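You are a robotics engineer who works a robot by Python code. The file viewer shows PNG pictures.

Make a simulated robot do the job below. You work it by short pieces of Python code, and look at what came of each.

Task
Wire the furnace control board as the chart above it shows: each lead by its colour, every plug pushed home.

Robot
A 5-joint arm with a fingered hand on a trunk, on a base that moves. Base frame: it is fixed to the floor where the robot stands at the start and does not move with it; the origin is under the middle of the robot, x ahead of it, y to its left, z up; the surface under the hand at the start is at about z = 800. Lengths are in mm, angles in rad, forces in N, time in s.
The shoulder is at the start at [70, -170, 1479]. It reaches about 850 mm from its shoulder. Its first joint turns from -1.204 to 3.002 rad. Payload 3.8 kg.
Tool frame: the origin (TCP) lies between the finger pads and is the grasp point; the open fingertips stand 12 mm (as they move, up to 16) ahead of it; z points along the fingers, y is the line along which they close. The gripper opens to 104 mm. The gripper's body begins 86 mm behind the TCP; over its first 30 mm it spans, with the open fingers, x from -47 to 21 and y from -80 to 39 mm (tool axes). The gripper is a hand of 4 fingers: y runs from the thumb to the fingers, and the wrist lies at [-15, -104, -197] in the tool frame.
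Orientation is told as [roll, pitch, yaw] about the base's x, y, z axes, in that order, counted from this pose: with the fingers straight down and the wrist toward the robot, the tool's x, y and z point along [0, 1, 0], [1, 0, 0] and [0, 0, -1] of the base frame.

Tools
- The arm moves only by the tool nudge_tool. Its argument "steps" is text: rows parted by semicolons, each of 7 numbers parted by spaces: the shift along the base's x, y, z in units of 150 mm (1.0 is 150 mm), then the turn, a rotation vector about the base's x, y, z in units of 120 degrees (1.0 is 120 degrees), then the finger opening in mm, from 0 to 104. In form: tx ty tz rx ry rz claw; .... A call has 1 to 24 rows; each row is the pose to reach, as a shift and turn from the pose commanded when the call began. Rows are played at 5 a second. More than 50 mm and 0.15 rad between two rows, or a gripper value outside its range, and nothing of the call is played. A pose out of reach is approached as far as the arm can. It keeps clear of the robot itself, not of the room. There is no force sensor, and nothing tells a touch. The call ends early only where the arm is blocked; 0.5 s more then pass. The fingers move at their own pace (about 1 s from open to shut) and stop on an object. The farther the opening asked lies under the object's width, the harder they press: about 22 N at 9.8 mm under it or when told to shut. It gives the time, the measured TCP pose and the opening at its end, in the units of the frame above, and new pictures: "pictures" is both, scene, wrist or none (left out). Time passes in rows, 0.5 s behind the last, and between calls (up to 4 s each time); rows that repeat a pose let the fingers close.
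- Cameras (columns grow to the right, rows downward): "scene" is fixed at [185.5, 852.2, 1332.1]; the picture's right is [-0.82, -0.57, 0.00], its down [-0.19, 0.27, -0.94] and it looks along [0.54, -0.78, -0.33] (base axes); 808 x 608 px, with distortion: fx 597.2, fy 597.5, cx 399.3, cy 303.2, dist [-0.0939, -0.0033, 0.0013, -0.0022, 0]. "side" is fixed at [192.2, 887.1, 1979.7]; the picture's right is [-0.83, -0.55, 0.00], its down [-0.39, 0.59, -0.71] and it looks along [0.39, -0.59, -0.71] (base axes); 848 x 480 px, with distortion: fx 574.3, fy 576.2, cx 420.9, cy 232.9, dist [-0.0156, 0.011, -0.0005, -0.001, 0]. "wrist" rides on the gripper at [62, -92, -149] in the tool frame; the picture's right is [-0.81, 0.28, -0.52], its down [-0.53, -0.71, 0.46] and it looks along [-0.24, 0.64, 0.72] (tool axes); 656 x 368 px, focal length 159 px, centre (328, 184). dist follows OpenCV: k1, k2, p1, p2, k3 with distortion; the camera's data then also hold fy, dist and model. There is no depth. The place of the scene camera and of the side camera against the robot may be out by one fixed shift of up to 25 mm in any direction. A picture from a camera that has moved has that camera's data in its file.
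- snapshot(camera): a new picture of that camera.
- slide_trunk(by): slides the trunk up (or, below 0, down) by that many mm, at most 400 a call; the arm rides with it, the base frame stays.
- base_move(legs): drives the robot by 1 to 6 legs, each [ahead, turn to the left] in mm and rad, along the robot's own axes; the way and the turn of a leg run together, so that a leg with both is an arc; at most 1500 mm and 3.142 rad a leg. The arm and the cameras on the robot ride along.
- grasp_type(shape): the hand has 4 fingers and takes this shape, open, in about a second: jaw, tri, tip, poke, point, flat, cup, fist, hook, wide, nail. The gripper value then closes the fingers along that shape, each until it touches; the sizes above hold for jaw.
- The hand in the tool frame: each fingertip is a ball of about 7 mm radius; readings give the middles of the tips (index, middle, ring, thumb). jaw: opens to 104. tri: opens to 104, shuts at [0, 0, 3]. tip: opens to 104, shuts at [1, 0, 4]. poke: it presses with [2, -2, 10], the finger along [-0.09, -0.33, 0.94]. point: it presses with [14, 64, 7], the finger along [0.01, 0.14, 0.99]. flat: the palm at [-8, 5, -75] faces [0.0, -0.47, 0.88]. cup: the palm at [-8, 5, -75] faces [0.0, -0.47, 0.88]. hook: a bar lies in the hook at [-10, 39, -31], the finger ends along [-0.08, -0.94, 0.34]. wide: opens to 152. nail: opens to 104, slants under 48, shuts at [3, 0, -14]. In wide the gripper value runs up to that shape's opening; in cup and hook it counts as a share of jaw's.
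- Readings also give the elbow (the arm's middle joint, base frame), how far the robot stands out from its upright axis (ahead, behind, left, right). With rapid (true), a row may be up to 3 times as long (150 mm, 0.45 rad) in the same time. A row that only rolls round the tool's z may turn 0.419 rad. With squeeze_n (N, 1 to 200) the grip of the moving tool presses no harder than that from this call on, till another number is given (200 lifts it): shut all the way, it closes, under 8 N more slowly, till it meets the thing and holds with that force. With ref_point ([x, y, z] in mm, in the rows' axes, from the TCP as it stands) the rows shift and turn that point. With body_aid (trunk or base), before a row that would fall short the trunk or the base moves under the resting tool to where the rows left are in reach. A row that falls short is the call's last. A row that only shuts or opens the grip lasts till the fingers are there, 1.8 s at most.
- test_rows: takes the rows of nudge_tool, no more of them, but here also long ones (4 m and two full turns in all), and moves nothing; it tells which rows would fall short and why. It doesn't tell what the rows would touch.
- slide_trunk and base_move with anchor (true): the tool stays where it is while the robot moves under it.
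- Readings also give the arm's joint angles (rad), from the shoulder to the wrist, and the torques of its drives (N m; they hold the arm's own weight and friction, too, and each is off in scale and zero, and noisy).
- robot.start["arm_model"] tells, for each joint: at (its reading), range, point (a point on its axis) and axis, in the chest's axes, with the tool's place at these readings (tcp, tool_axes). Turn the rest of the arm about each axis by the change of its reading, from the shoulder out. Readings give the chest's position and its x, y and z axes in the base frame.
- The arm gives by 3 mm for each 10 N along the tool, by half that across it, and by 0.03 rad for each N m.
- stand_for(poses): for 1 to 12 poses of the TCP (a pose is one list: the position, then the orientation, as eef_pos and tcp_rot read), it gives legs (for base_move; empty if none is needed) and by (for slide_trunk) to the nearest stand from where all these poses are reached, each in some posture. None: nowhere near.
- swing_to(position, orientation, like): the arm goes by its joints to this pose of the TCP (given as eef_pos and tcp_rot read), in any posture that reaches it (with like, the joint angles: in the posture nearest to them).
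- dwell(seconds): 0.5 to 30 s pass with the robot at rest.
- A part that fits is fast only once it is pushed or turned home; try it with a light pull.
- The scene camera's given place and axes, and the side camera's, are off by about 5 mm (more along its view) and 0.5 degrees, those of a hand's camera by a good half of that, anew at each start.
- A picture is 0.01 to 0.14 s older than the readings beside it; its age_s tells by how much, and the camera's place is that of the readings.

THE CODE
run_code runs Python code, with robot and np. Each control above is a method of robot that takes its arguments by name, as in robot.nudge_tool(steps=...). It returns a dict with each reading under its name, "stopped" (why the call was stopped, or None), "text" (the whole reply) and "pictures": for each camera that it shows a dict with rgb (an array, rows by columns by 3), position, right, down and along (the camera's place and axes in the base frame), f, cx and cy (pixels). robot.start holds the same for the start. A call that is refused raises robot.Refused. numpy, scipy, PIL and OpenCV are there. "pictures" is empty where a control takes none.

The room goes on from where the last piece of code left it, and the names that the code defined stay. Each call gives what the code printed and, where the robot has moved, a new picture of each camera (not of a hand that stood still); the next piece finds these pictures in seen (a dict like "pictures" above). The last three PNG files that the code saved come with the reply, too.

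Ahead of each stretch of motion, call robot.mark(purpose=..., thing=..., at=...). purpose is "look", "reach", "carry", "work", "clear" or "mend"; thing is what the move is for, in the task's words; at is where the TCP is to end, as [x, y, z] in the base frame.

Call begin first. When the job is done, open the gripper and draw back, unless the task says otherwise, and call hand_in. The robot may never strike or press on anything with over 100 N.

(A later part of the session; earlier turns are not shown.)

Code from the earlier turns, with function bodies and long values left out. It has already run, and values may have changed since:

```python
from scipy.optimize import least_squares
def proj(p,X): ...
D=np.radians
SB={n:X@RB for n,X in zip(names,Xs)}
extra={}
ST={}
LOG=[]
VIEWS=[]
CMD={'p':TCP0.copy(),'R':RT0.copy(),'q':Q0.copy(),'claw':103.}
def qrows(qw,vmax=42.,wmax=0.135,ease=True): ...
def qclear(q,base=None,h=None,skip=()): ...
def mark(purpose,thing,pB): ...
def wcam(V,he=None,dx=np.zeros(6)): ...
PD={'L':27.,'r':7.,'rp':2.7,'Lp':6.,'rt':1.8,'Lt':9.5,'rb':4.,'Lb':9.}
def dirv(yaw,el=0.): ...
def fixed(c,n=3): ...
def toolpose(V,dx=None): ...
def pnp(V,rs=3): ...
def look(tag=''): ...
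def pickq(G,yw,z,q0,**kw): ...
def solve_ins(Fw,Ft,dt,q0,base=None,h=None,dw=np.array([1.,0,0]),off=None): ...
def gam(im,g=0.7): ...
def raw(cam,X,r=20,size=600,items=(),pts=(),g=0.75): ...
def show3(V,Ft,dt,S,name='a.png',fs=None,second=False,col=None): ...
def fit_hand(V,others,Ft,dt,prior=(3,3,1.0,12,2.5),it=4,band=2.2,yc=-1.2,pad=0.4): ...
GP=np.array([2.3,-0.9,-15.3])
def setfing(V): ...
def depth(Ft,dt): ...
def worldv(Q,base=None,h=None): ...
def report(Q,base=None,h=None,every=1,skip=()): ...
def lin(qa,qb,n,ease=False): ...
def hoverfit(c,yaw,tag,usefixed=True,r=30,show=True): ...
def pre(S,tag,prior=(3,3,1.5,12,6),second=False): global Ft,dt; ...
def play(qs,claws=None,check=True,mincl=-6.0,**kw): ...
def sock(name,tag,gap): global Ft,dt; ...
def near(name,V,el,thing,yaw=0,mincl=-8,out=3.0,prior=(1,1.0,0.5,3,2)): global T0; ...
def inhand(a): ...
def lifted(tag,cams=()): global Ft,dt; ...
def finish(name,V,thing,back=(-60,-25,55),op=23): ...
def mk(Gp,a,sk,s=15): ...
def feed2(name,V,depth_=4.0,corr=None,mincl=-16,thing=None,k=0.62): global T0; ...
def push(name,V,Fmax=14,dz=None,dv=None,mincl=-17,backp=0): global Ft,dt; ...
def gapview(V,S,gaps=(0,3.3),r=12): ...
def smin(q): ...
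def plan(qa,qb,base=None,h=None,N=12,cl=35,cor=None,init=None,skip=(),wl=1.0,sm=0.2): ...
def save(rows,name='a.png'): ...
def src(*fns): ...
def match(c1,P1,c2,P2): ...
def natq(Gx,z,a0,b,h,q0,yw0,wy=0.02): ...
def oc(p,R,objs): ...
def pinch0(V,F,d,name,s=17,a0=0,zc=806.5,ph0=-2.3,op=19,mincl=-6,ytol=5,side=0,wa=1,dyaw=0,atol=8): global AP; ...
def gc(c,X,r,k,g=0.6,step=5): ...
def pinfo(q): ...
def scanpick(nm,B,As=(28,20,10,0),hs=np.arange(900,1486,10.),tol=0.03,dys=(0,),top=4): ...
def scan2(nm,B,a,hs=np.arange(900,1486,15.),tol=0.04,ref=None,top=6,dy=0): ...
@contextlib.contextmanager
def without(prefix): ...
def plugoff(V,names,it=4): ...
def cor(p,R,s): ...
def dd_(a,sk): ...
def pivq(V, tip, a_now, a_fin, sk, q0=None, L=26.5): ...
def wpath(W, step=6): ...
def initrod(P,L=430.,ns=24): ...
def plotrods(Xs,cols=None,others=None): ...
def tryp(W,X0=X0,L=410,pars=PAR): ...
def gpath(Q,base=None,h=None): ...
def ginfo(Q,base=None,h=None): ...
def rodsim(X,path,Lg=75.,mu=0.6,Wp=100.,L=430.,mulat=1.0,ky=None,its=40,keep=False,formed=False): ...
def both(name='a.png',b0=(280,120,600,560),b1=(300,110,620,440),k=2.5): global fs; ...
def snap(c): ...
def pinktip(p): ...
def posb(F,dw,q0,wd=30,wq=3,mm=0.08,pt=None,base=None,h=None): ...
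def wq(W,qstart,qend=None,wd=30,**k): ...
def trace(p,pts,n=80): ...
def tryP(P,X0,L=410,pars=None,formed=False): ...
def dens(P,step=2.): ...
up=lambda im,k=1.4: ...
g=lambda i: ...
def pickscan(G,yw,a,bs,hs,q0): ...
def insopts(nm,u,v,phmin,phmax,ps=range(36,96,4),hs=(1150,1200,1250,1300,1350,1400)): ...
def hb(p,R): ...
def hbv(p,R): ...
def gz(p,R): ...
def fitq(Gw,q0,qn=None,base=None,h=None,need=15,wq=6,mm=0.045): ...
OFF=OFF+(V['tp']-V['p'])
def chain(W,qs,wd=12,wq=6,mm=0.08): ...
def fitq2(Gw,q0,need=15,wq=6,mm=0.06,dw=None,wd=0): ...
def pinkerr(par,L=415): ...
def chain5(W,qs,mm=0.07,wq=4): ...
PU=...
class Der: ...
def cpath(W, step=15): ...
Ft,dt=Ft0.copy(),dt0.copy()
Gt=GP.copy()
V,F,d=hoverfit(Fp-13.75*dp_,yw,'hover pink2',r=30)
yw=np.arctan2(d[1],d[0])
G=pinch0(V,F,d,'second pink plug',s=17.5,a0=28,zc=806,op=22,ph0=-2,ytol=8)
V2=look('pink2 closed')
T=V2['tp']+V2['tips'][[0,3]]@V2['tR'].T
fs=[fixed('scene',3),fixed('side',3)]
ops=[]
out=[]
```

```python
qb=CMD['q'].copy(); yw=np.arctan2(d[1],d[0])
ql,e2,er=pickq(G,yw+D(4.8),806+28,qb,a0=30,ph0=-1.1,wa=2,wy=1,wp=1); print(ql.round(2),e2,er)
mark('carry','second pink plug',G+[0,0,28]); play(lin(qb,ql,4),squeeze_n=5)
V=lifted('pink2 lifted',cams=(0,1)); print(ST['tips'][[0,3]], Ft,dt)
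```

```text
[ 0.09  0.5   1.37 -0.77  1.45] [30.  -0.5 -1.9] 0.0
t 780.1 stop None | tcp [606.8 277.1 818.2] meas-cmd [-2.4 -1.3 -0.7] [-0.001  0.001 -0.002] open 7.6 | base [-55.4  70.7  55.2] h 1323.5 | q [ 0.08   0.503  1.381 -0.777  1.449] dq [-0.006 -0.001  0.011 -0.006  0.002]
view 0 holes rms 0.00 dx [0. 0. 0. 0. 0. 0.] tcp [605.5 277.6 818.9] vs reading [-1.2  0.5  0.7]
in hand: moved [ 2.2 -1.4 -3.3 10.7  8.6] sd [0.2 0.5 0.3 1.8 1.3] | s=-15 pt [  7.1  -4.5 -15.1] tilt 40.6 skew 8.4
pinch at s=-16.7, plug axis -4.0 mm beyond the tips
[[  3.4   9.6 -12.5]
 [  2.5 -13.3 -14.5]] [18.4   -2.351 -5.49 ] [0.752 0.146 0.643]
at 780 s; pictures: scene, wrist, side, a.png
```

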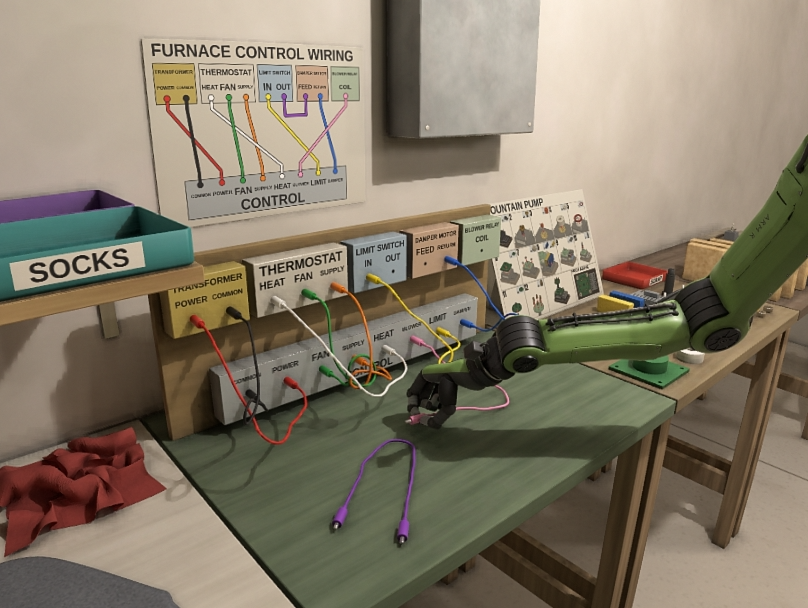

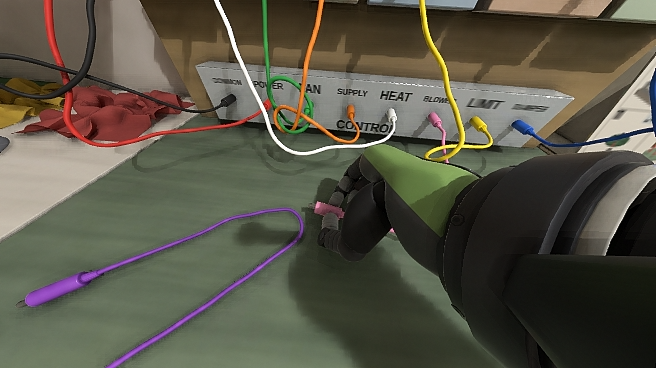

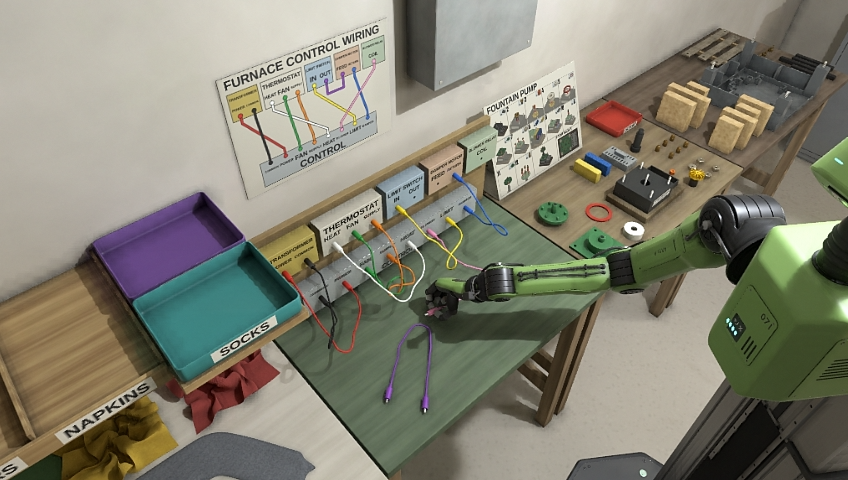

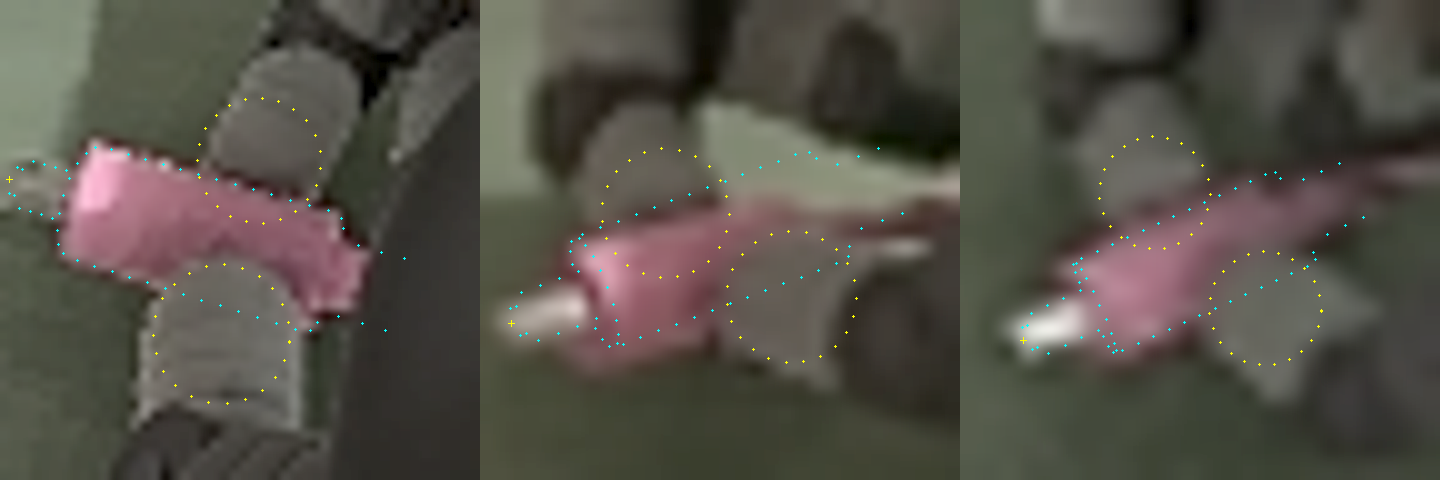

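```python
V=lifted('pink2 lifted b'); print(Ft,dt)
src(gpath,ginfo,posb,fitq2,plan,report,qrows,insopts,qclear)
print(Gt,GP,[k for k in extra if '#' not in k], set(k.split('#')[0] for k in extra if '#' in k) if isinstance(extra,dict) else type(extra))
```

```text
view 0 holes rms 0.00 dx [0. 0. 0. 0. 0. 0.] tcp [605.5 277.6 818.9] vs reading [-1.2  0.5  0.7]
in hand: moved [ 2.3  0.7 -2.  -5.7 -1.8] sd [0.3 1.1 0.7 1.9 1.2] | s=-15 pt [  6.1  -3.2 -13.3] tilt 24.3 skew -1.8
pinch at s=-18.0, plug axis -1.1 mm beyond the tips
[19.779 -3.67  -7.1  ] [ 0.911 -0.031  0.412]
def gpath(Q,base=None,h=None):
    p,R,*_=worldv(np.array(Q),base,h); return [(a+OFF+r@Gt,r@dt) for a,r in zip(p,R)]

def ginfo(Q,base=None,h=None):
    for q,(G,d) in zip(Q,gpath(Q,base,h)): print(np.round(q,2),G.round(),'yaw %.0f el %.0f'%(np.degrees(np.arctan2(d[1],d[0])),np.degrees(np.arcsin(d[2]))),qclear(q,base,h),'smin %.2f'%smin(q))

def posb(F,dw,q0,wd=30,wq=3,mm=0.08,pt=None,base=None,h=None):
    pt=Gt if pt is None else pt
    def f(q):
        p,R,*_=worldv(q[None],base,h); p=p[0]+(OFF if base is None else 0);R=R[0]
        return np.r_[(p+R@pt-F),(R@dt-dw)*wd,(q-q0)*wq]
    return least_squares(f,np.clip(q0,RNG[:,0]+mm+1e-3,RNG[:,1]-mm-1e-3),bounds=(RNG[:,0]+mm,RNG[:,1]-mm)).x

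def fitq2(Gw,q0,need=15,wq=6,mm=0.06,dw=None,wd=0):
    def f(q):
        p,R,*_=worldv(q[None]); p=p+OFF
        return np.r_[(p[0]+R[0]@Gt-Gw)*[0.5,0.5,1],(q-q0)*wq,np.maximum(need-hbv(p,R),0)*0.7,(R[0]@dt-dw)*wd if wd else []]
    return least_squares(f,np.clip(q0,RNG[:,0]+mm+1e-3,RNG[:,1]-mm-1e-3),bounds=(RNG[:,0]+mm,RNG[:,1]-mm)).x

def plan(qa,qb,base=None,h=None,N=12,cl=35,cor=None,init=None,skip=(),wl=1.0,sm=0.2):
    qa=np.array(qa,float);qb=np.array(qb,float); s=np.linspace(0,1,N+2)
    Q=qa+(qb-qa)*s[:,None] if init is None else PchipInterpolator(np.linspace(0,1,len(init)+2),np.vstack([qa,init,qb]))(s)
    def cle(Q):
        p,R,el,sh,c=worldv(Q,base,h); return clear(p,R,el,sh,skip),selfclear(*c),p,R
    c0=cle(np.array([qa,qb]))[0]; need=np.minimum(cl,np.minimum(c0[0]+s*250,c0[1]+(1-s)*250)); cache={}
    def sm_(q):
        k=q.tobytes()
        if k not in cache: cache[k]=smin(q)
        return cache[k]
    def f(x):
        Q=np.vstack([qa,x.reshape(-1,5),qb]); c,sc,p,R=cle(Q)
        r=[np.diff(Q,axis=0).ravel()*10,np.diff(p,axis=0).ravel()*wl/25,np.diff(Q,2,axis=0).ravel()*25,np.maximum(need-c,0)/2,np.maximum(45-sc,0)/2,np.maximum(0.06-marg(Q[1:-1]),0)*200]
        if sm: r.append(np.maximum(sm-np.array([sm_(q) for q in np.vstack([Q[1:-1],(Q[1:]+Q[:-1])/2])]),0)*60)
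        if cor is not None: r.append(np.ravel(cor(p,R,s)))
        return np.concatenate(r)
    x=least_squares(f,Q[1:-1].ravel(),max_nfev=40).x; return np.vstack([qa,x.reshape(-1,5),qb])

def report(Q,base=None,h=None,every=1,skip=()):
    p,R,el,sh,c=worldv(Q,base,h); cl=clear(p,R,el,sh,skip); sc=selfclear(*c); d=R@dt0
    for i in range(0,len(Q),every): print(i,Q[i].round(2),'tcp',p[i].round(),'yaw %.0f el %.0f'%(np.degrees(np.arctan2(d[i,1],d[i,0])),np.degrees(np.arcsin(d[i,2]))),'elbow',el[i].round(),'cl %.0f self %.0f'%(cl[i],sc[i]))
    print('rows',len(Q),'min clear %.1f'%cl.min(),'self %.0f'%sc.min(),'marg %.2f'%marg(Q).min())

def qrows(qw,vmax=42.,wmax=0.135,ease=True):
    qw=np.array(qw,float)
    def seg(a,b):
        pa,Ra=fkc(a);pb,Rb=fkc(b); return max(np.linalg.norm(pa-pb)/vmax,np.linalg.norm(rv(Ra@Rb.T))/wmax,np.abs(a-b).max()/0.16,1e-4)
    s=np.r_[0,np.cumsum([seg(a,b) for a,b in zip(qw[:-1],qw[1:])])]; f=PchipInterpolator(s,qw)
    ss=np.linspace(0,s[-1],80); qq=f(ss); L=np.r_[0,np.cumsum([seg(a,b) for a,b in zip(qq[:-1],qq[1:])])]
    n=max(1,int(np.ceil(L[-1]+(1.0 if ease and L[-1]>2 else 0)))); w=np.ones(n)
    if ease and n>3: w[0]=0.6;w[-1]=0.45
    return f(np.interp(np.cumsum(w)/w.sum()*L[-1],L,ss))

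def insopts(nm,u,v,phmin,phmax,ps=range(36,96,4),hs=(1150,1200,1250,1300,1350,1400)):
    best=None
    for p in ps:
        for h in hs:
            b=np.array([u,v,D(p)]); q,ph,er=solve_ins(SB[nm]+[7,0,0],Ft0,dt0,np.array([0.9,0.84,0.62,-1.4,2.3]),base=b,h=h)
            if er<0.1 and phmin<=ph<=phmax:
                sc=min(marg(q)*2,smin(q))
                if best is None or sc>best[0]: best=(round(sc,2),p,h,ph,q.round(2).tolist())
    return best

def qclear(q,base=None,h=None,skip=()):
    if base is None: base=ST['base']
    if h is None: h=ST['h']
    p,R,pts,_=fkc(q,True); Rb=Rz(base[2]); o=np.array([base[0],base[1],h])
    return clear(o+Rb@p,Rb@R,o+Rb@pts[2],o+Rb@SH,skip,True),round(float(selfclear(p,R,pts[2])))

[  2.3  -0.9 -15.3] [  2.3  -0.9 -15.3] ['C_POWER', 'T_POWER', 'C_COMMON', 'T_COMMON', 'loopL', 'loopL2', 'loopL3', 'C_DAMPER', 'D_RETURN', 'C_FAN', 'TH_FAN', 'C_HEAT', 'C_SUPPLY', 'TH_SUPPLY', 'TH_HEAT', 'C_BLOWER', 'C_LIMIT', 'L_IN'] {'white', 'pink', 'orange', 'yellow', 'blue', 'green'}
at 780 s; pictures: a.png
```

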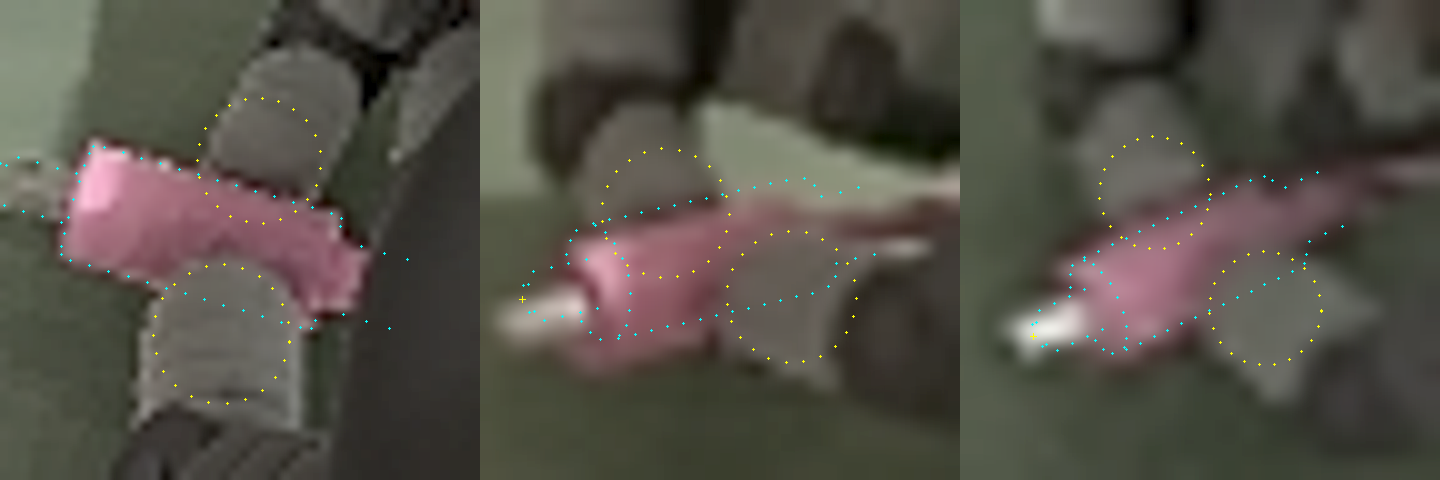

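```python
Ft,dt=mk(np.array([3.2,-2.6,-14.8]),30,1) if False else (Ft,dt)
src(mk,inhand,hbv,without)
S=SB['B_COIL']
Fa,da=inhand(30); print(Fa,da)
for off in (-34,-3,7):
    q,ph,er=solve_ins(S+[off,0,0],Fa,da,np.array([0.41,1.02,0.9,-1.47,2.17]))
    p,R,*_=worldv(q[None]); 
    with without('blue#'): c=qclear(q)
    print(off,q.round(2),ph,er,c,'blue',hbv(p+OFF,R).round(0),'smin %.2f'%smin(q))
```

```text
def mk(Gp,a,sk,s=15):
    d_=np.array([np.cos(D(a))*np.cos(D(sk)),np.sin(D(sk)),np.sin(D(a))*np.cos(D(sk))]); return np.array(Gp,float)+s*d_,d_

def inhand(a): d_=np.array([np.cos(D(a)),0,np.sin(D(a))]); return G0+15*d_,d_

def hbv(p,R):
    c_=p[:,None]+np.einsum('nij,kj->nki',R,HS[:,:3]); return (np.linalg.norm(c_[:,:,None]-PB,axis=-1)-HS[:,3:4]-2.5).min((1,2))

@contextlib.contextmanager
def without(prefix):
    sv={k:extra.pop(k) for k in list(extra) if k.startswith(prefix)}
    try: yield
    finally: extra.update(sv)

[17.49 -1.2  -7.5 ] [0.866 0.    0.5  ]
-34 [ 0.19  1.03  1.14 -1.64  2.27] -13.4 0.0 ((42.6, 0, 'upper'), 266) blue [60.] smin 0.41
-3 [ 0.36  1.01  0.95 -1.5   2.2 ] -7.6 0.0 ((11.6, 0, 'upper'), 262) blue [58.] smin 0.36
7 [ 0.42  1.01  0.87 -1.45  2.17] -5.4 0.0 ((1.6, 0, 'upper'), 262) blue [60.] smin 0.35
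at 780 s; pictures: none, as the robot has not moved
```

```python
Ft,dt=mk([5.5,-3.0,-14.0],30,1); print(Ft,dt)
q0=CMD['q'].copy()
qi,ph,er=solve_ins(S+[-34,0,0],Ft,dt,np.array([0.19,1.03,1.14,-1.64,2.27])); print(qi.round(2),ph,er)
W=[((575,225,915),55,5),((570,120,1005),35,8),((610,10,1045),18,6),((685,-62,1035),4,2)]
Q=[q0]
for i,(P,yw_,el_) in enumerate(W):
    seed=q0+(qi-q0)*(i+1)/(len(W)+1)
    Q.append(posb(np.array(P,float),dirv(D(yw_),D(el_)),seed,wd=12,wq=6))
Q.append(qi); ginfo(Q)
rows=qrows(Q,vmax=38); p,R,*_=worldv(rows); print(len(rows),'blue',hbv(p+OFF,R).round(0))
with without('blue#'): report(rows,every=100)
print({k:v for k,v in PU.items() if np.ndim(v)==0} if isinstance(PU,dict) else PU)
```

```text
[525.423 480.842]
 [526.026 480.046]
 [526.628 479.251]
 [527.231 478.456]
 [527.833 477.66 ]
 [528.436 476.865]
 [529.038 476.069]
 [529.641 475.274]
 [530.243 474.479]
 [530.846 473.683]
 [531.449 472.888]
 [532.051 472.093]
 [532.654 471.297]
 [533.256 470.502]
 [533.859 469.706]
 [534.461 468.911]
 [535.064 468.116]
 [535.666 467.32 ]
 [536.269 466.525]
 [536.872 465.73 ]
 [537.474 464.934]
 [538.077 464.139]
 [538.679 463.343]
 [539.282 462.548]
 [539.884 461.753]
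 [540.487 460.957]
 [541.089 460.162]
 [541.692 459.367]
 [542.295 458.571]
 [542.897 457.776]
 [543.5   456.98 ]
 [544.102 456.185]
 [544.705 455.39 ]
 [545.307 454.594]
 [545.91  453.799]
 [546.512 453.004]
 [547.115 452.208]
 [547.718 451.413]
 [548.32  450.618]
 [548.923 449.822]
 [549.525 449.027]
 [550.128 448.231]
 [550.73  447.436]
 [551.333 446.641]
 [551.935 445.845]
 [552.538 445.05 ]
 [553.14  444.255]
 [553.743 443.459]
 [554.346 442.664]
 [554.948 441.868]
 [555.551 441.073]
 [556.153 440.278]
 [556.756 439.482]
 [557.358 438.687]
 [557.961 437.892]
 [558.563 437.096]
 [559.166 436.301]
 [559.769 435.505]
 [560.371 434.71 ]
 [560.974 433.915]
 [561.576 433.119]
 [562.179 432.324]
 [562.781 431.529]
 [563.384 430.733]
 [563.986 429.938]
 [564.589 429.142]
 [565.192 428.347]
 [565.794 427.552]
 [566.397 426.756]
 [566.999 425.961]
 [567.602 425.166]
 [568.204 424.37 ]
 [568.807 423.575]
 [569.409 422.78 ]
 [570.014 421.985]
 [570.694 421.255]
 [571.373 420.525]
 [572.053 419.794]
 [572.733 419.064]
 [573.413 418.334]
 [574.093 417.604]
 [574.773 416.873]
 [575.453 416.143]
 [576.133 415.413]
 [576.813 414.682]
 [577.493 413.952]
 [578.173 413.222]
 [578.853 412.491]
 [579.533 411.761]
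 [580.213 411.031]
 [580.893 410.3  ]
 [581.573 409.57 ]
 [582.253 408.84 ]
 [582.933 408.109]
 [583.613 407.379]
 [584.292 406.649]
 [584.972 405.919]
 [585.652 405.188]
 [586.332 404.458]
 [587.012 403.728]
 [587.692 402.997]
 [588.372 402.267]
 [589.052 401.537]
 [589.732 400.806]
 [590.412 400.076]
 [591.092 399.346]
 [591.772 398.615]
 [592.452 397.885]
 [593.132 397.155]
 [593.812 396.424]
 [594.492 395.694]
 [595.172 394.964]
 [595.852 394.233]
 [596.532 393.503]
 [597.107 392.709]
 [597.449 391.771]
 [597.792 390.834]
 [598.135 389.897]
 [598.478 388.96 ]
 [598.821 388.023]
 [599.164 387.086]
 [599.507 386.149]
 [599.849 385.212]
 [600.192 384.275]
 [600.535 383.338]
 [600.878 382.4  ]
 [601.221 381.463]
 [601.564 380.526]
 [601.906 379.589]
 [602.249 378.652]
 [602.592 377.715]
 [602.935 376.778]
 [603.278 375.841]
 [603.621 374.904]
 [603.963 373.967]
 [604.306 373.03 ]
 [604.649 372.092]
 [604.992 371.155]
 [605.335 370.218]
 [605.678 369.281]
 [606.02  368.344]
 [606.363 367.407]
 [606.706 366.47 ]
 [607.049 365.533]
 [607.392 364.596]
 [607.735 363.659]
 [608.078 362.721]
 [608.42  361.784]
 [608.763 360.847]
 [609.106 359.91 ]
 [609.449 358.973]
 [609.792 358.036]
 [610.135 357.099]
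 [610.477 356.162]
 [610.82  355.225]
 [611.163 354.288]
 [611.506 353.35 ]
 [611.849 352.413]
 [612.13  351.458]
 [612.363 350.487]
 [612.596 349.517]
 [612.829 348.547]
 [613.062 347.577]
 [613.294 346.606]
 [613.527 345.636]
 [613.76  344.666]
 [613.993 343.695]
 [614.226 342.725]
 [614.459 341.755]
 [614.692 340.785]
 [614.925 339.814]
 [615.157 338.844]
 [615.39  337.874]
 [615.623 336.903]
 [615.856 335.933]
 [616.089 334.963]
 [616.322 333.993]
 [616.555 333.022]
 [616.788 332.052]
 [617.02  331.082]
 [617.253 330.111]
 [617.486 329.141]
 [617.719 328.171]
 [617.952 327.201]
 [617.543 326.353]
 [616.968 325.538]
 [616.393 324.723]
 [615.817 323.908]
 [615.242 323.092]
 [614.666 322.277]
 [614.091 321.462]
 [613.515 320.647]
 [612.94  319.832]
 [612.365 319.016]
 [611.789 318.201]
 [611.214 317.386]
 [610.638 316.571]
 [610.063 315.756]
 [609.487 314.94 ]
 [608.912 314.125]
 [608.336 313.31 ]
 [607.761 312.495]
 [607.186 311.68 ]
 [606.61  310.864]
 [606.035 310.049]
 [605.09  309.773]
 [604.122 309.531]
 [603.154 309.289]
 [602.186 309.047]
 [601.218 308.805]
 [600.25  308.563]
 [599.282 308.321]
 [598.314 308.079]
 [597.346 307.836]
 [596.378 307.594]
 [595.41  307.352]
 [594.442 307.11 ]
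 [593.474 306.868]
 [592.506 306.626]
 [591.538 306.384]
 [590.57  306.142]
 [589.61  306.13 ]
 [588.664 306.445]
 [587.717 306.761]
 [586.77  307.077]
 [585.824 307.392]
 [584.877 307.708]
 [583.931 308.023]
 [582.984 308.339]
 [582.037 308.654]
 [581.091 308.97 ]
 [580.144 309.285]
 [579.197 309.601]
 [578.251 309.916]
 [577.304 310.232]
 [576.357 310.548]
 [575.411 310.863]
 [574.601 311.399]
 [573.895 312.105]
 [573.189 312.811]
 [572.484 313.516]
 [571.778 314.222]
 [571.073 314.927]
 [570.367 315.633]
 [569.662 316.338]
 [568.956 317.044]
 [568.25  317.75 ]
 [567.545 318.455]
 [566.839 319.161]
 [566.134 319.866]
 [565.428 320.572]
 [564.723 321.277]
 [564.017 321.983]
 [563.311 322.689]
 [562.606 323.394]
 [561.9   324.1  ]
 [561.195 324.805]
 [560.489 325.511]
 [559.783 326.217]
 [559.078 326.922]
 [558.372 327.628]
 [557.667 328.333]
 [556.961 329.039]
 [556.256 329.744]
 [555.55  330.45 ]
 [554.844 331.156]
 [554.139 331.861]
 [553.433 332.567]
 [552.728 333.272]
 [552.022 333.978]
 [551.316 334.684]
 [550.611 335.389]
 [549.905 336.095]
 [549.2   336.8  ]
 [548.494 337.506]
 [547.789 338.211]
 [547.083 338.917]
 [546.377 339.623]
 [545.672 340.328]
 [544.966 341.034]
 [544.261 341.739]
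 [543.555 342.445]
 [542.85  343.15 ]
 [542.144 343.856]
 [541.438 344.562]
 [540.733 345.267]
 [540.027 345.973]
 [539.322 346.678]
 [538.616 347.384]
 [537.91  348.09 ]
 [537.205 348.795]
 [536.499 349.501]
 [535.794 350.206]
 [535.088 350.912]
 [534.383 351.617]
 [533.677 352.323]
 [532.971 353.029]
 [532.266 353.734]
 [531.56  354.44 ]
 [530.855 355.145]
 [530.149 355.851]
 [529.443 356.557]
 [528.738 357.262]
 [528.032 357.968]
 [527.327 358.673]
 [526.621 359.379]
 [525.916 360.084]
 [525.21  360.79 ]
 [524.504 361.496]
 [523.799 362.201]
 [523.093 362.907]
 [522.388 363.612]
 [521.682 364.318]
 [520.977 365.023]
 [520.271 365.729]
 [519.565 366.435]
 [518.86  367.14 ]
 [518.154 367.846]
 [517.449 368.551]
 [516.743 369.257]
 [516.037 369.963]
 [515.332 370.668]
 [514.626 371.374]
 [513.921 372.079]
 [513.215 372.785]
 [512.51  373.49 ]
 [511.804 374.196]
 [511.098 374.902]
 [510.393 375.607]
 [509.687 376.313]
 [508.982 377.018]
 [508.276 377.724]
 [507.57  378.43 ]
 [506.865 379.135]
 [506.159 379.841]
 [505.454 380.546]
 [504.748 381.252]
 [504.043 381.957]
 [503.337 382.663]
 [502.631 383.369]
 [501.926 384.074]
 [501.22  384.78 ]
 [500.515 385.485]
 [499.814 386.196]
 [499.129 386.921]
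 [498.443 387.646]
 [497.757 388.37 ]
 [497.071 389.095]
 [496.385 389.82 ]
 [495.699 390.544]
 [495.013 391.269]
 [494.327 391.994]
 [493.641 392.719]
 [492.955 393.443]
 [492.269 394.168]
 [491.584 394.893]
 [490.898 395.618]
 [490.212 396.342]
 [489.526 397.067]
 [488.84  397.792]
 [488.154 398.516]
 [487.468 399.241]
 [486.782 399.966]
 [486.096 400.691]
 [485.41  401.415]
 [484.725 402.14 ]
 [484.039 402.865]
 [483.353 403.59 ]
 [482.667 404.314]
 [481.981 405.039]
 [481.295 405.764]
 [480.609 406.488]
 [479.923 407.213]
 [479.237 407.938]
 [478.551 408.663]
 [477.866 409.387]
 [477.18  410.112]
 [476.494 410.837]
 [475.808 411.562]
 [475.122 412.286]
 [474.436 413.011]
 [473.75  413.736]
 [473.064 414.46 ]
 [472.378 415.185]
 [471.692 415.91 ]
 [471.007 416.635]
 [470.321 417.359]
 [469.635 418.084]
 [468.949 418.809]
 [468.263 419.533]
 [467.577 420.258]
 [466.891 420.983]
 [466.205 421.708]
 [465.519 422.432]
 [464.833 423.157]
 [464.148 423.882]
 [463.462 424.607]
 [462.776 425.331]
 [462.09  426.056]
 [461.404 426.781]
 [460.718 427.505]
 [460.032 428.23 ]
 [459.346 428.955]
 [458.66  429.68 ]
 [457.974 430.404]
 [457.289 431.129]
 [456.603 431.854]
 [455.917 432.579]
 [455.231 433.303]
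 [454.545 434.028]
 [453.859 434.753]
 [453.173 435.477]
 [452.487 436.202]
 [451.801 436.927]
 [451.115 437.652]
 [450.43  438.376]
 [449.744 439.101]
 [449.058 439.826]
 [448.372 440.551]
 [447.686 441.275]
 [447.    442.   ]]
at 780 s; pictures: none, as the robot has not moved
```

```python
print(qi.round(2),ph,er, 'lead length',len(PU)); ginfo(Q)
print(len(rows),'blue',hbv(p+OFF,R).round(0))
with without('blue#'): report(rows,every=100)
```

```text
[ 0.17  1.04  1.16 -1.64  2.26] -14.5 0.0 lead length 430
[ 0.09  0.5   1.37 -0.77  1.45] [605. 272. 834.] yaw 79 el 0 ((5.0, 2, 'white#13'), 185) smin 0.43
[-0.07  0.64  1.82 -1.25  1.9 ] [575. 225. 915.] yaw 60 el 3 ((43.8, 10, 'yellow#11'), 208) smin 0.44
[-0.16  0.9   2.1  -1.82  2.22] [ 570.  120. 1005.] yaw 37 el -1 ((88.6, 10, 'blue#14'), 219) smin 0.37
[-0.4   1.22  2.04 -1.93  2.47] [ 610.   10. 1045.] yaw 27 el 1 ((85.0, 5, 'blue#14'), 257) smin 0.34
[-0.04  1.09  1.52 -1.93  2.28] [ 685.  -62. 1035.] yaw 3 el -2 ((53.0, 5, 'blue#4'), 275) smin 0.47
[ 0.17  1.04  1.16 -1.64  2.26] [ 750.  -84. 1014.] yaw -0 el 0 ((43.3, 0, 'upper'), 267) smin 0.41
18 blue [168. 153. 137. 122. 115. 111. 103.  95.  91.  95.  96.  87.  77.  66.  66.  66.  62.  62.]
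0 [ 0.05  0.52  1.46 -0.85  1.54] tcp [603. 274. 835.] yaw 77 el 1 elbow [ 289.  -28. 1032.] cl 15 self 186
rows 18 min clear 14.9 self 186 marg 0.08
at 780 s; pictures: none, as the robot has not moved
```

```python
W=[((578,222,915),55,5),((580,115,1000),34,3),((628,5,1036),16,0),((692,-62,1030),4,0)]
Q=[q0]
for i,(P,yw_,el_) in enumerate(W):
    seed=q0+(qi-q0)*(i+1)/(len(W)+1)
    Q.append(posb(np.array(P,float),dirv(D(yw_),D(el_)),seed,wd=12,wq=6))
Q.append(qi); print(np.round(Q,2))
rows=qrows(Q,vmax=38); p,R,*_=worldv(rows); bl=hbv(p+OFF,R); print(len(rows),'blue',bl.min().round(0))
with without('blue#'): report(rows,every=100)
assert bl.min()>40
mark('carry','second pink plug to COIL',S-[50,0,9]); play(rows,squeeze_n=13)
V=pre(S,'pre B_COIL',prior=(3,3,1.5,12,6),second=True)
```

```text
[[ 0.09  0.5   1.37 -0.77  1.45]
 [-0.07  0.65  1.81 -1.24  1.9 ]
 [-0.12  0.89  2.05 -1.83  2.15]
 [-0.27  1.14  1.92 -1.93  2.3 ]
 [ 0.01  1.07  1.47 -1.91  2.24]
 [ 0.17  1.04  1.16 -1.64  2.26]]
17 blue 59.0
0 [ 0.05  0.53  1.46 -0.85  1.54] tcp [604. 273. 835.] yaw 77 el 2 elbow [ 289.  -29. 1032.] cl 15 self 187
rows 17 min clear 15.0 self 187 marg 0.08
t 784.5 stop None | tcp [755.8 -89.6 997.1] meas-cmd [-1.5 -3.  -2.2] [-0.004  0.003 -0.001] open 6.0 | base [-55.1  70.8  55.2] h 1323.5 | q [ 0.169  1.04   1.155 -1.641  2.262] dq [-0.004 -0.001 -0.002 -0.001  0.   ]
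view 1 holes rms 0.02 dx [ 0.739 -0.072  0.472 -0.    -0.001  0.   ] tcp [755.8 -87.  998.4] vs reading [0.  2.6 1.3]
in hand: moved [ 2.2  5.9  2.3 -0.8  2.7] sd [0.2 0.6 0.4 1.7 1.1] | s=-15 pt [ 4.4 -0.7 -7.8] tilt 29.2 skew 3.7
pinch at s=-18.4, plug axis 5.4 mm beyond the tips
pin tip - hole [-21.57  -3.84  -6.02] dir [ 0.999 -0.045  0.023] tips [[4.3, 10.1, -13.1], [3.9, -12.9, -15.2]] torque [ 5.71 19.95  1.86  0.06  0.  ]
at 787 s; pictures: scene, wrist, side, a.png
```

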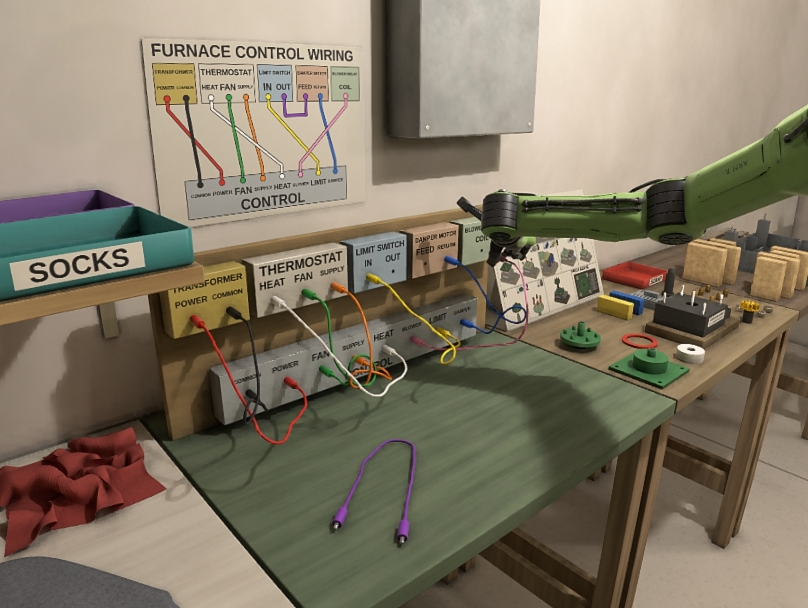

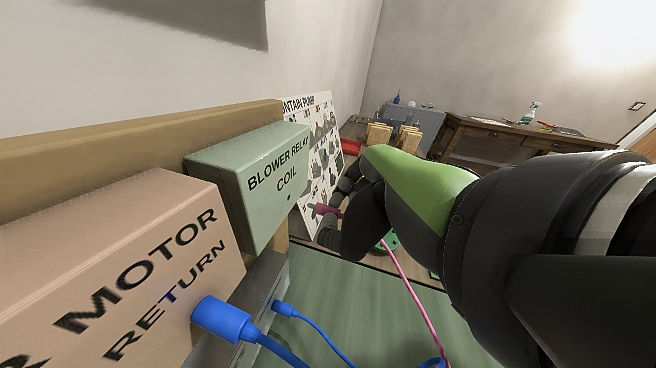

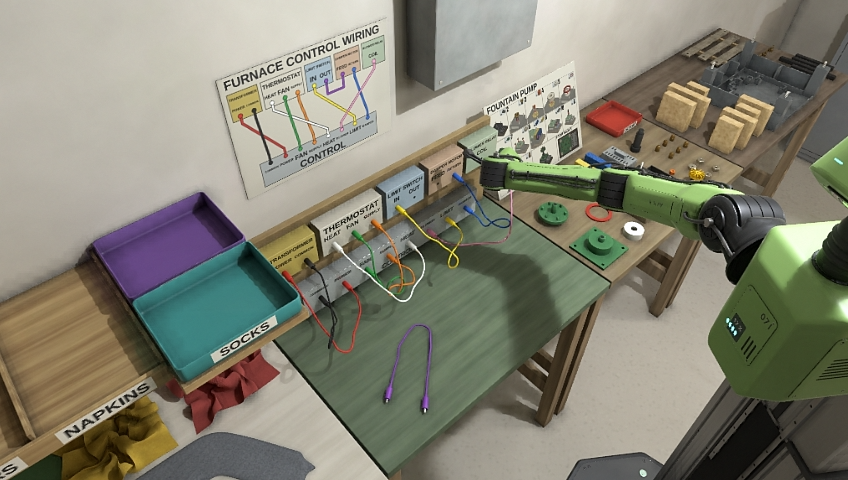

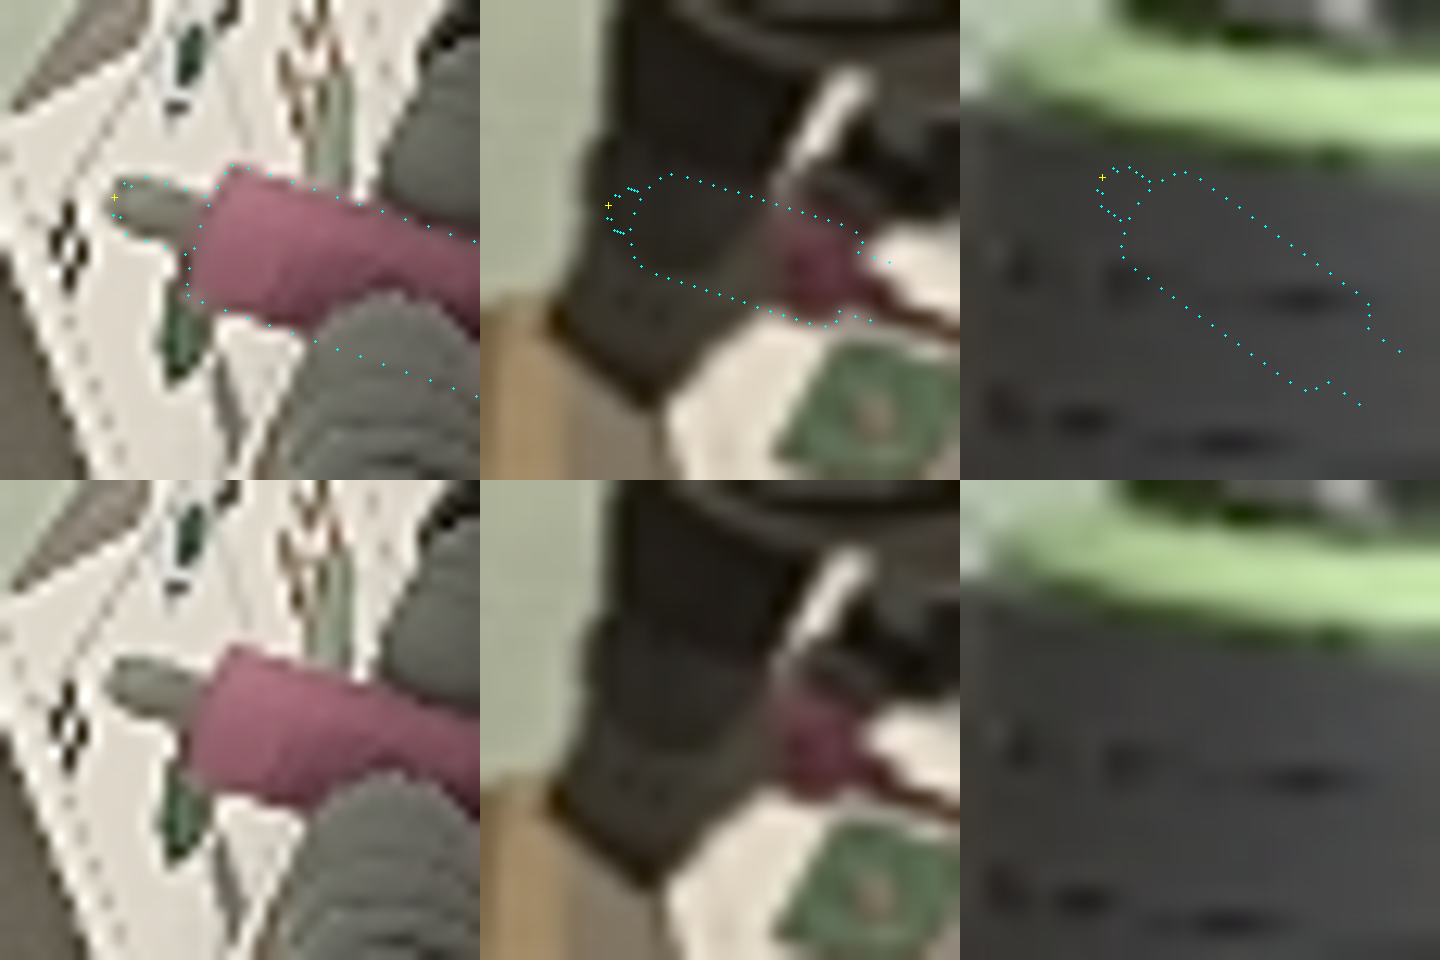

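```python
import cv2
from scipy.ndimage import map_coordinates, gaussian_filter
from PIL import Image
def faceimg(cam,vr,zr,u,res=0.5):
    vv=np.arange(vr[0],vr[1],-res); zz=np.arange(zr[0],zr[1],-res); Vv,Zz=np.meshgrid(vv,zz)
    X=np.c_[np.full(Vv.size,u),Vv.ravel(),Zz.ravel()]; px=proj(cam,X)
    im=np.stack([map_coordinates(cam['rgb'][...,k].astype(float),[px[:,1],px[:,0]],order=3,mode='constant') for k in range(3)],-1)
    return np.clip(im,0,255).reshape(*Vv.shape,3)
rows_=[]
for i in (72,80,194,len(VIEWS)-1):
    rows_.append([cv2.resize(faceimg(VIEWS[i]['cam'],(130,-150),(1090,980),802.4).astype(np.uint8),None,fx=2,fy=2)])
save(rows_)
```

```text
at 787 s; pictures: a.png
```

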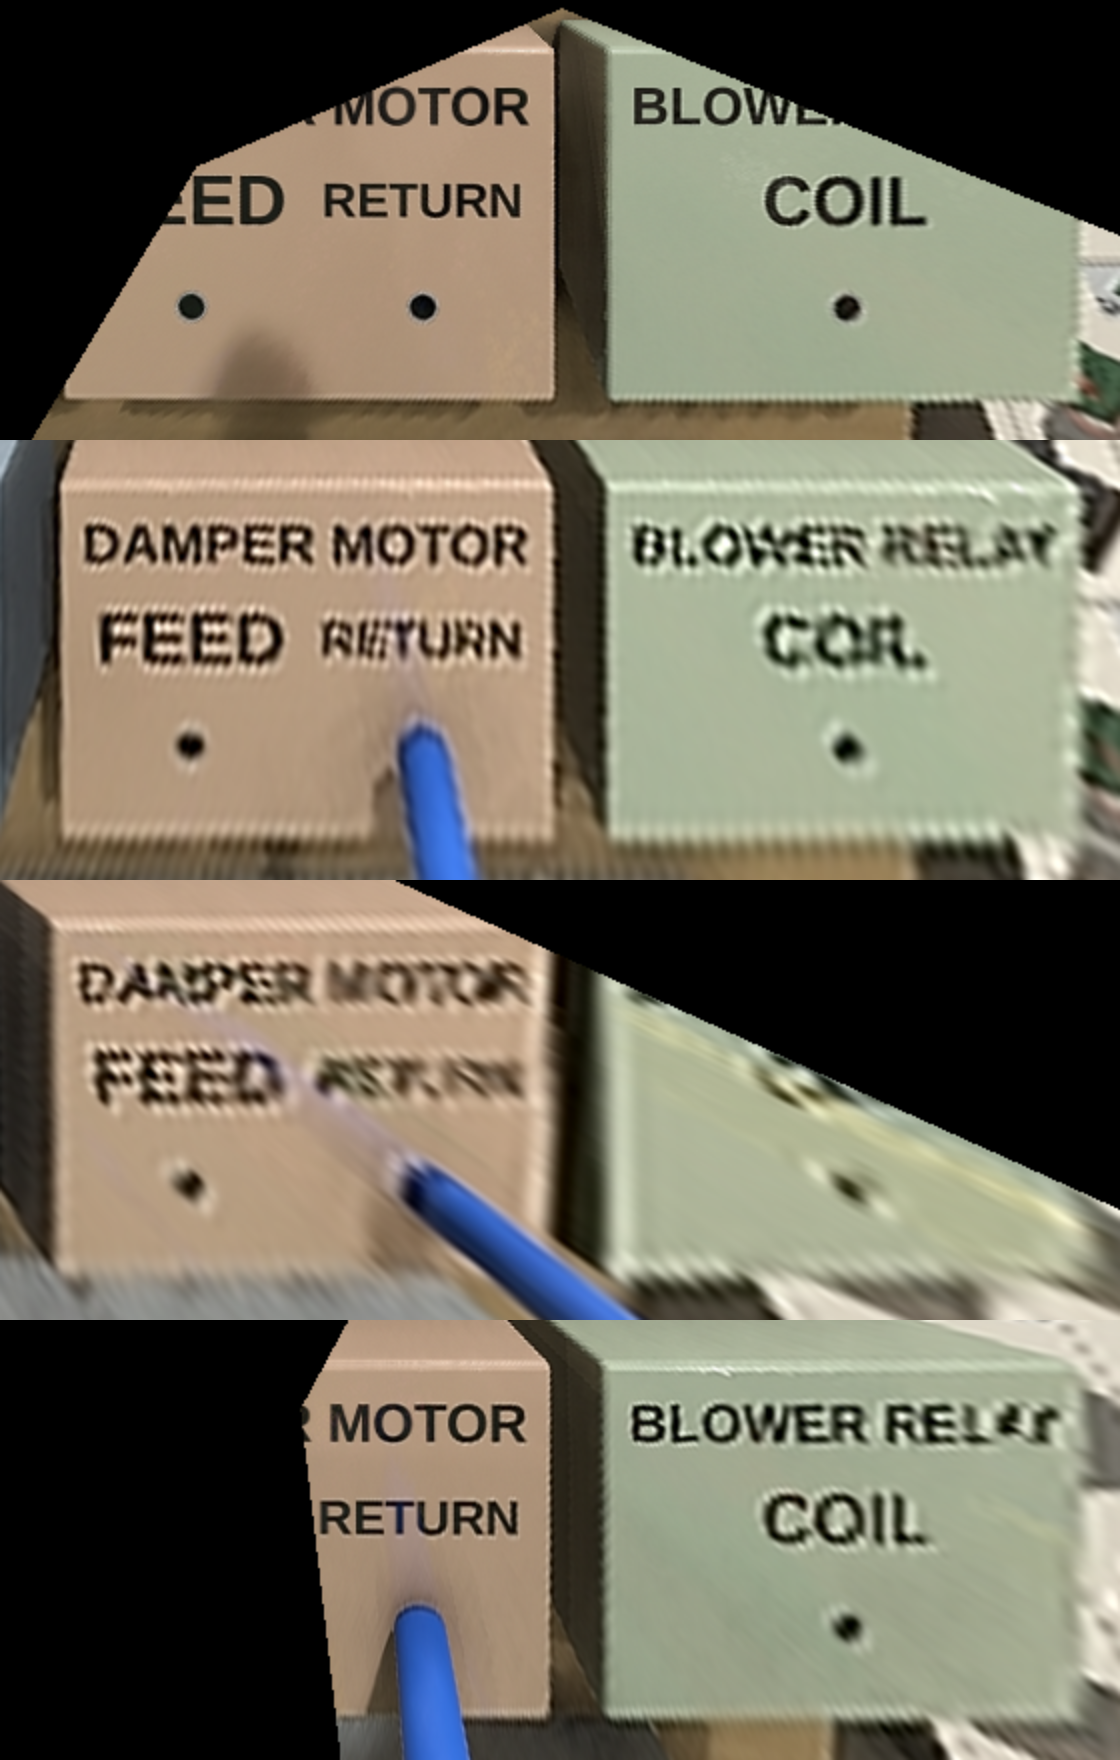

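```python
UF=802.4
def _v(px): return 130-px/4
def _z(py): return 1090-py/4
LMK=[(_v(385),_z(106),13,8),(_v(480),_z(106),15,8),(_v(372),_z(200),14,8),(_v(478),_z(200),14,8),(_v(695),_z(106),18,8),(_v(805),_z(201),13,9),(_v(890),_z(201),12,9),(_v(245),_z(200),12,9)]
REFC=VIEWS[72]['cam']
def lmobs(cam,show=False):
    out=[]
    for v,z,hv,hz in LMK:
        X=np.array([UF,v,z]); cs=proj(cam,np.array([[UF,v+a*(hv+3),z+b*(hz+3)] for a in(-1,1) for b in(-1,1)]))
        if (cs[:,0]<2).any() or (cs[:,0]>653).any() or (cs[:,1]<2).any() or (cs[:,1]>365).any() or (X-cam['position'])@cam['along']<10: continue
        a=faceimg(REFC,(v+hv,v-hv),(z+hz,z-hz),UF,0.25).mean(-1).astype(np.float32); b=faceimg(cam,(v+hv+3,v-hv-3),(z+hz+3,z-hz-3),UF,0.25).mean(-1).astype(np.float32)
        a=gaussian_filter(a,2);b=gaussian_filter(b,2); m=cv2.matchTemplate(b,a,cv2.TM_CCOEFF_NORMED); j,i=np.unravel_index(m.argmax(),m.shape)
        if m.max()<0.75 or min(i,j)==0 or i==m.shape[1]-1 or j==m.shape[0]-1: continue
        di=(m[j,i-1]-m[j,i+1])/2/(m[j,i-1]-2*m[j,i]+m[j,i+1]); dj=(m[j-1,i]-m[j+1,i])/2/(m[j-1,i]-2*m[j,i]+m[j+1,i])
        sh=np.array([0,-(i+di-12)*0.25,-(j+dj-12)*0.25]); out.append((X,proj(cam,X+sh)[0],sh,m.max()))
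    return out
if 'pnp0' not in globals(): pnp0=pnp
def pnp(V,rs=3):
    c=pnp0(V,rs)
    if not USELM: return c
    for it in range(2):
        L=lmobs(c)
        if len(L)<2: return c
        X=[SB[n] for n in V['obs']]+[l[0] for l in L]; U_=np.array(list(V['obs'].values())+[l[1] for l in L]); w=np.r_[[0.10]*len(V['obs']),[0.2]*len(L)]
        V['dx']=least_squares(lambda d:np.r_[((proj(wcam(V,dx=d),X)-U_)/w[:,None]).ravel(),d/[1.5,1.5,1.5,.003,.003,.003]],V['dx'],x_scale=[1,1,1,.002,.002,.002],loss='soft_l1',f_scale=1.5).x
        c=wcam(V,dx=V['dx']); r_=proj(c,X)-U_; V['rms']=np.sqrt((r_**2).sum(1).mean())
    print('landmarks',len(L),'res',np.linalg.norm(r_,axis=1).round(2)); return c
USELM=True
print('before',V['tp'].round(2)); V['cam']=pnp(V); V['tp'],V['tR']=toolpose(V); print('after',V['tp'].round(2),V['dx'].round(3),'reading',ST['p'].round(1))
setfing(V); fs=[fixed('scene'),fixed('side')]
Ft,dt=fit_hand(V,[],*mk([4.5,-2.0,-13.5],29,1),prior=(3,1.0,0.7,5,4),band=2.8); print(depth(Ft,dt)); show3(V,Ft,dt,S,fs=fs,second=True);
```

```text
before [755.83 -86.99 998.37]
landmarks 5 res [0.13 0.06 0.09 0.02 0.11 0.34]
after [756.44 -88.12 997.2 ] [ 1.218 -1.127 -0.795 -0.001 -0.     0.002] reading [755.8 -89.6 997.1]
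in hand: moved [2.7 4.5 1.  1.6 3.5] sd [0.2 0.7 0.4 1.8 1.1] | s=-15 pt [ 4.7 -1.  -8.3] tilt 30.6 skew 4.5
pinch at s=-18.5, plug axis 4.7 mm beyond the tips
pin tip - hole [-20.97  -4.98  -7.23] dir [ 0.998 -0.064  0.003] tips [[4.3, 10.1, -13.1], [3.9, -12.9, -15.2]] torque [ 5.71 19.95  1.86  0.06  0.  ]
at 787 s; pictures: a.png
```

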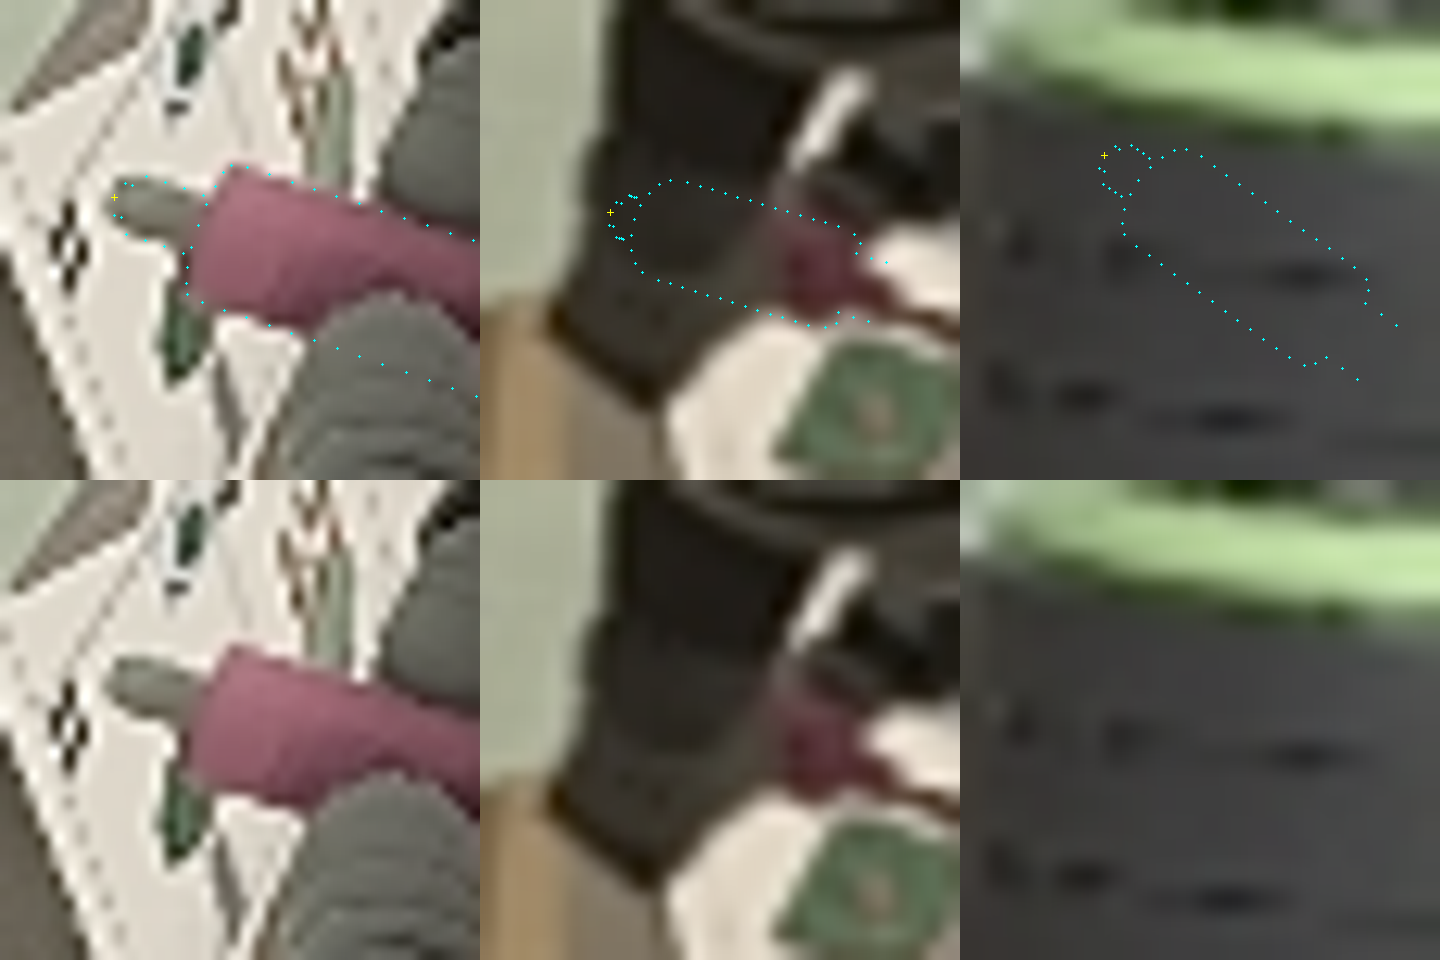

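```python
idx=[i for i,v in enumerate(VIEWS) if v['tag'].startswith('near ')][-5:]+[len(VIEWS)-4,len(VIEWS)-2,len(VIEWS)-1]
ims=[]
for i in idx:
    v=VIEWS[i]; im=gam(v['pic']['rgb'],0.7)[180:245,300:365]; im=cv2.resize(np.ascontiguousarray(im).astype(np.uint8),None,fx=6,fy=6,interpolation=cv2.INTER_CUBIC)
    for y in (200,210,220): cv2.line(im,(0,(y-180)*6+3),(15,(y-180)*6+3),(255,255,0),1)
    cv2.putText(im,v['tag'],(5,20),0,0.7,(0,255,255),2); ims.append(im); print(v['tag'],v['tips'][[0,3]].tolist())
save([ims[:4],ims[4:]])
```

```text
near L_OUT [[5.4, 7.1, -13.0], [3.7, -11.2, -14.9]]
near C_BLOWER [[3.3, 6.5, -14.3], [2.9, -11.9, -14.7]]
near C_BLOWER [[3.0, 9.9, -12.5], [2.9, -12.6, -15.0]]
near C_LIMIT [[4.0, 8.7, -13.2], [3.6, -14.2, -16.0]]
near L_IN [[4.0, 8.9, -12.9], [5.0, -13.4, -15.1]]
pink2 closed [[3.6, 9.6, -13.8], [4.1, -12.6, -15.2]]
pink2 lifted b [[3.4, 9.6, -12.5], [2.5, -13.3, -14.5]]
pre B_COIL [[4.3, 10.1, -13.1], [3.9, -12.9, -15.2]]
at 787 s; pictures: a.png
```

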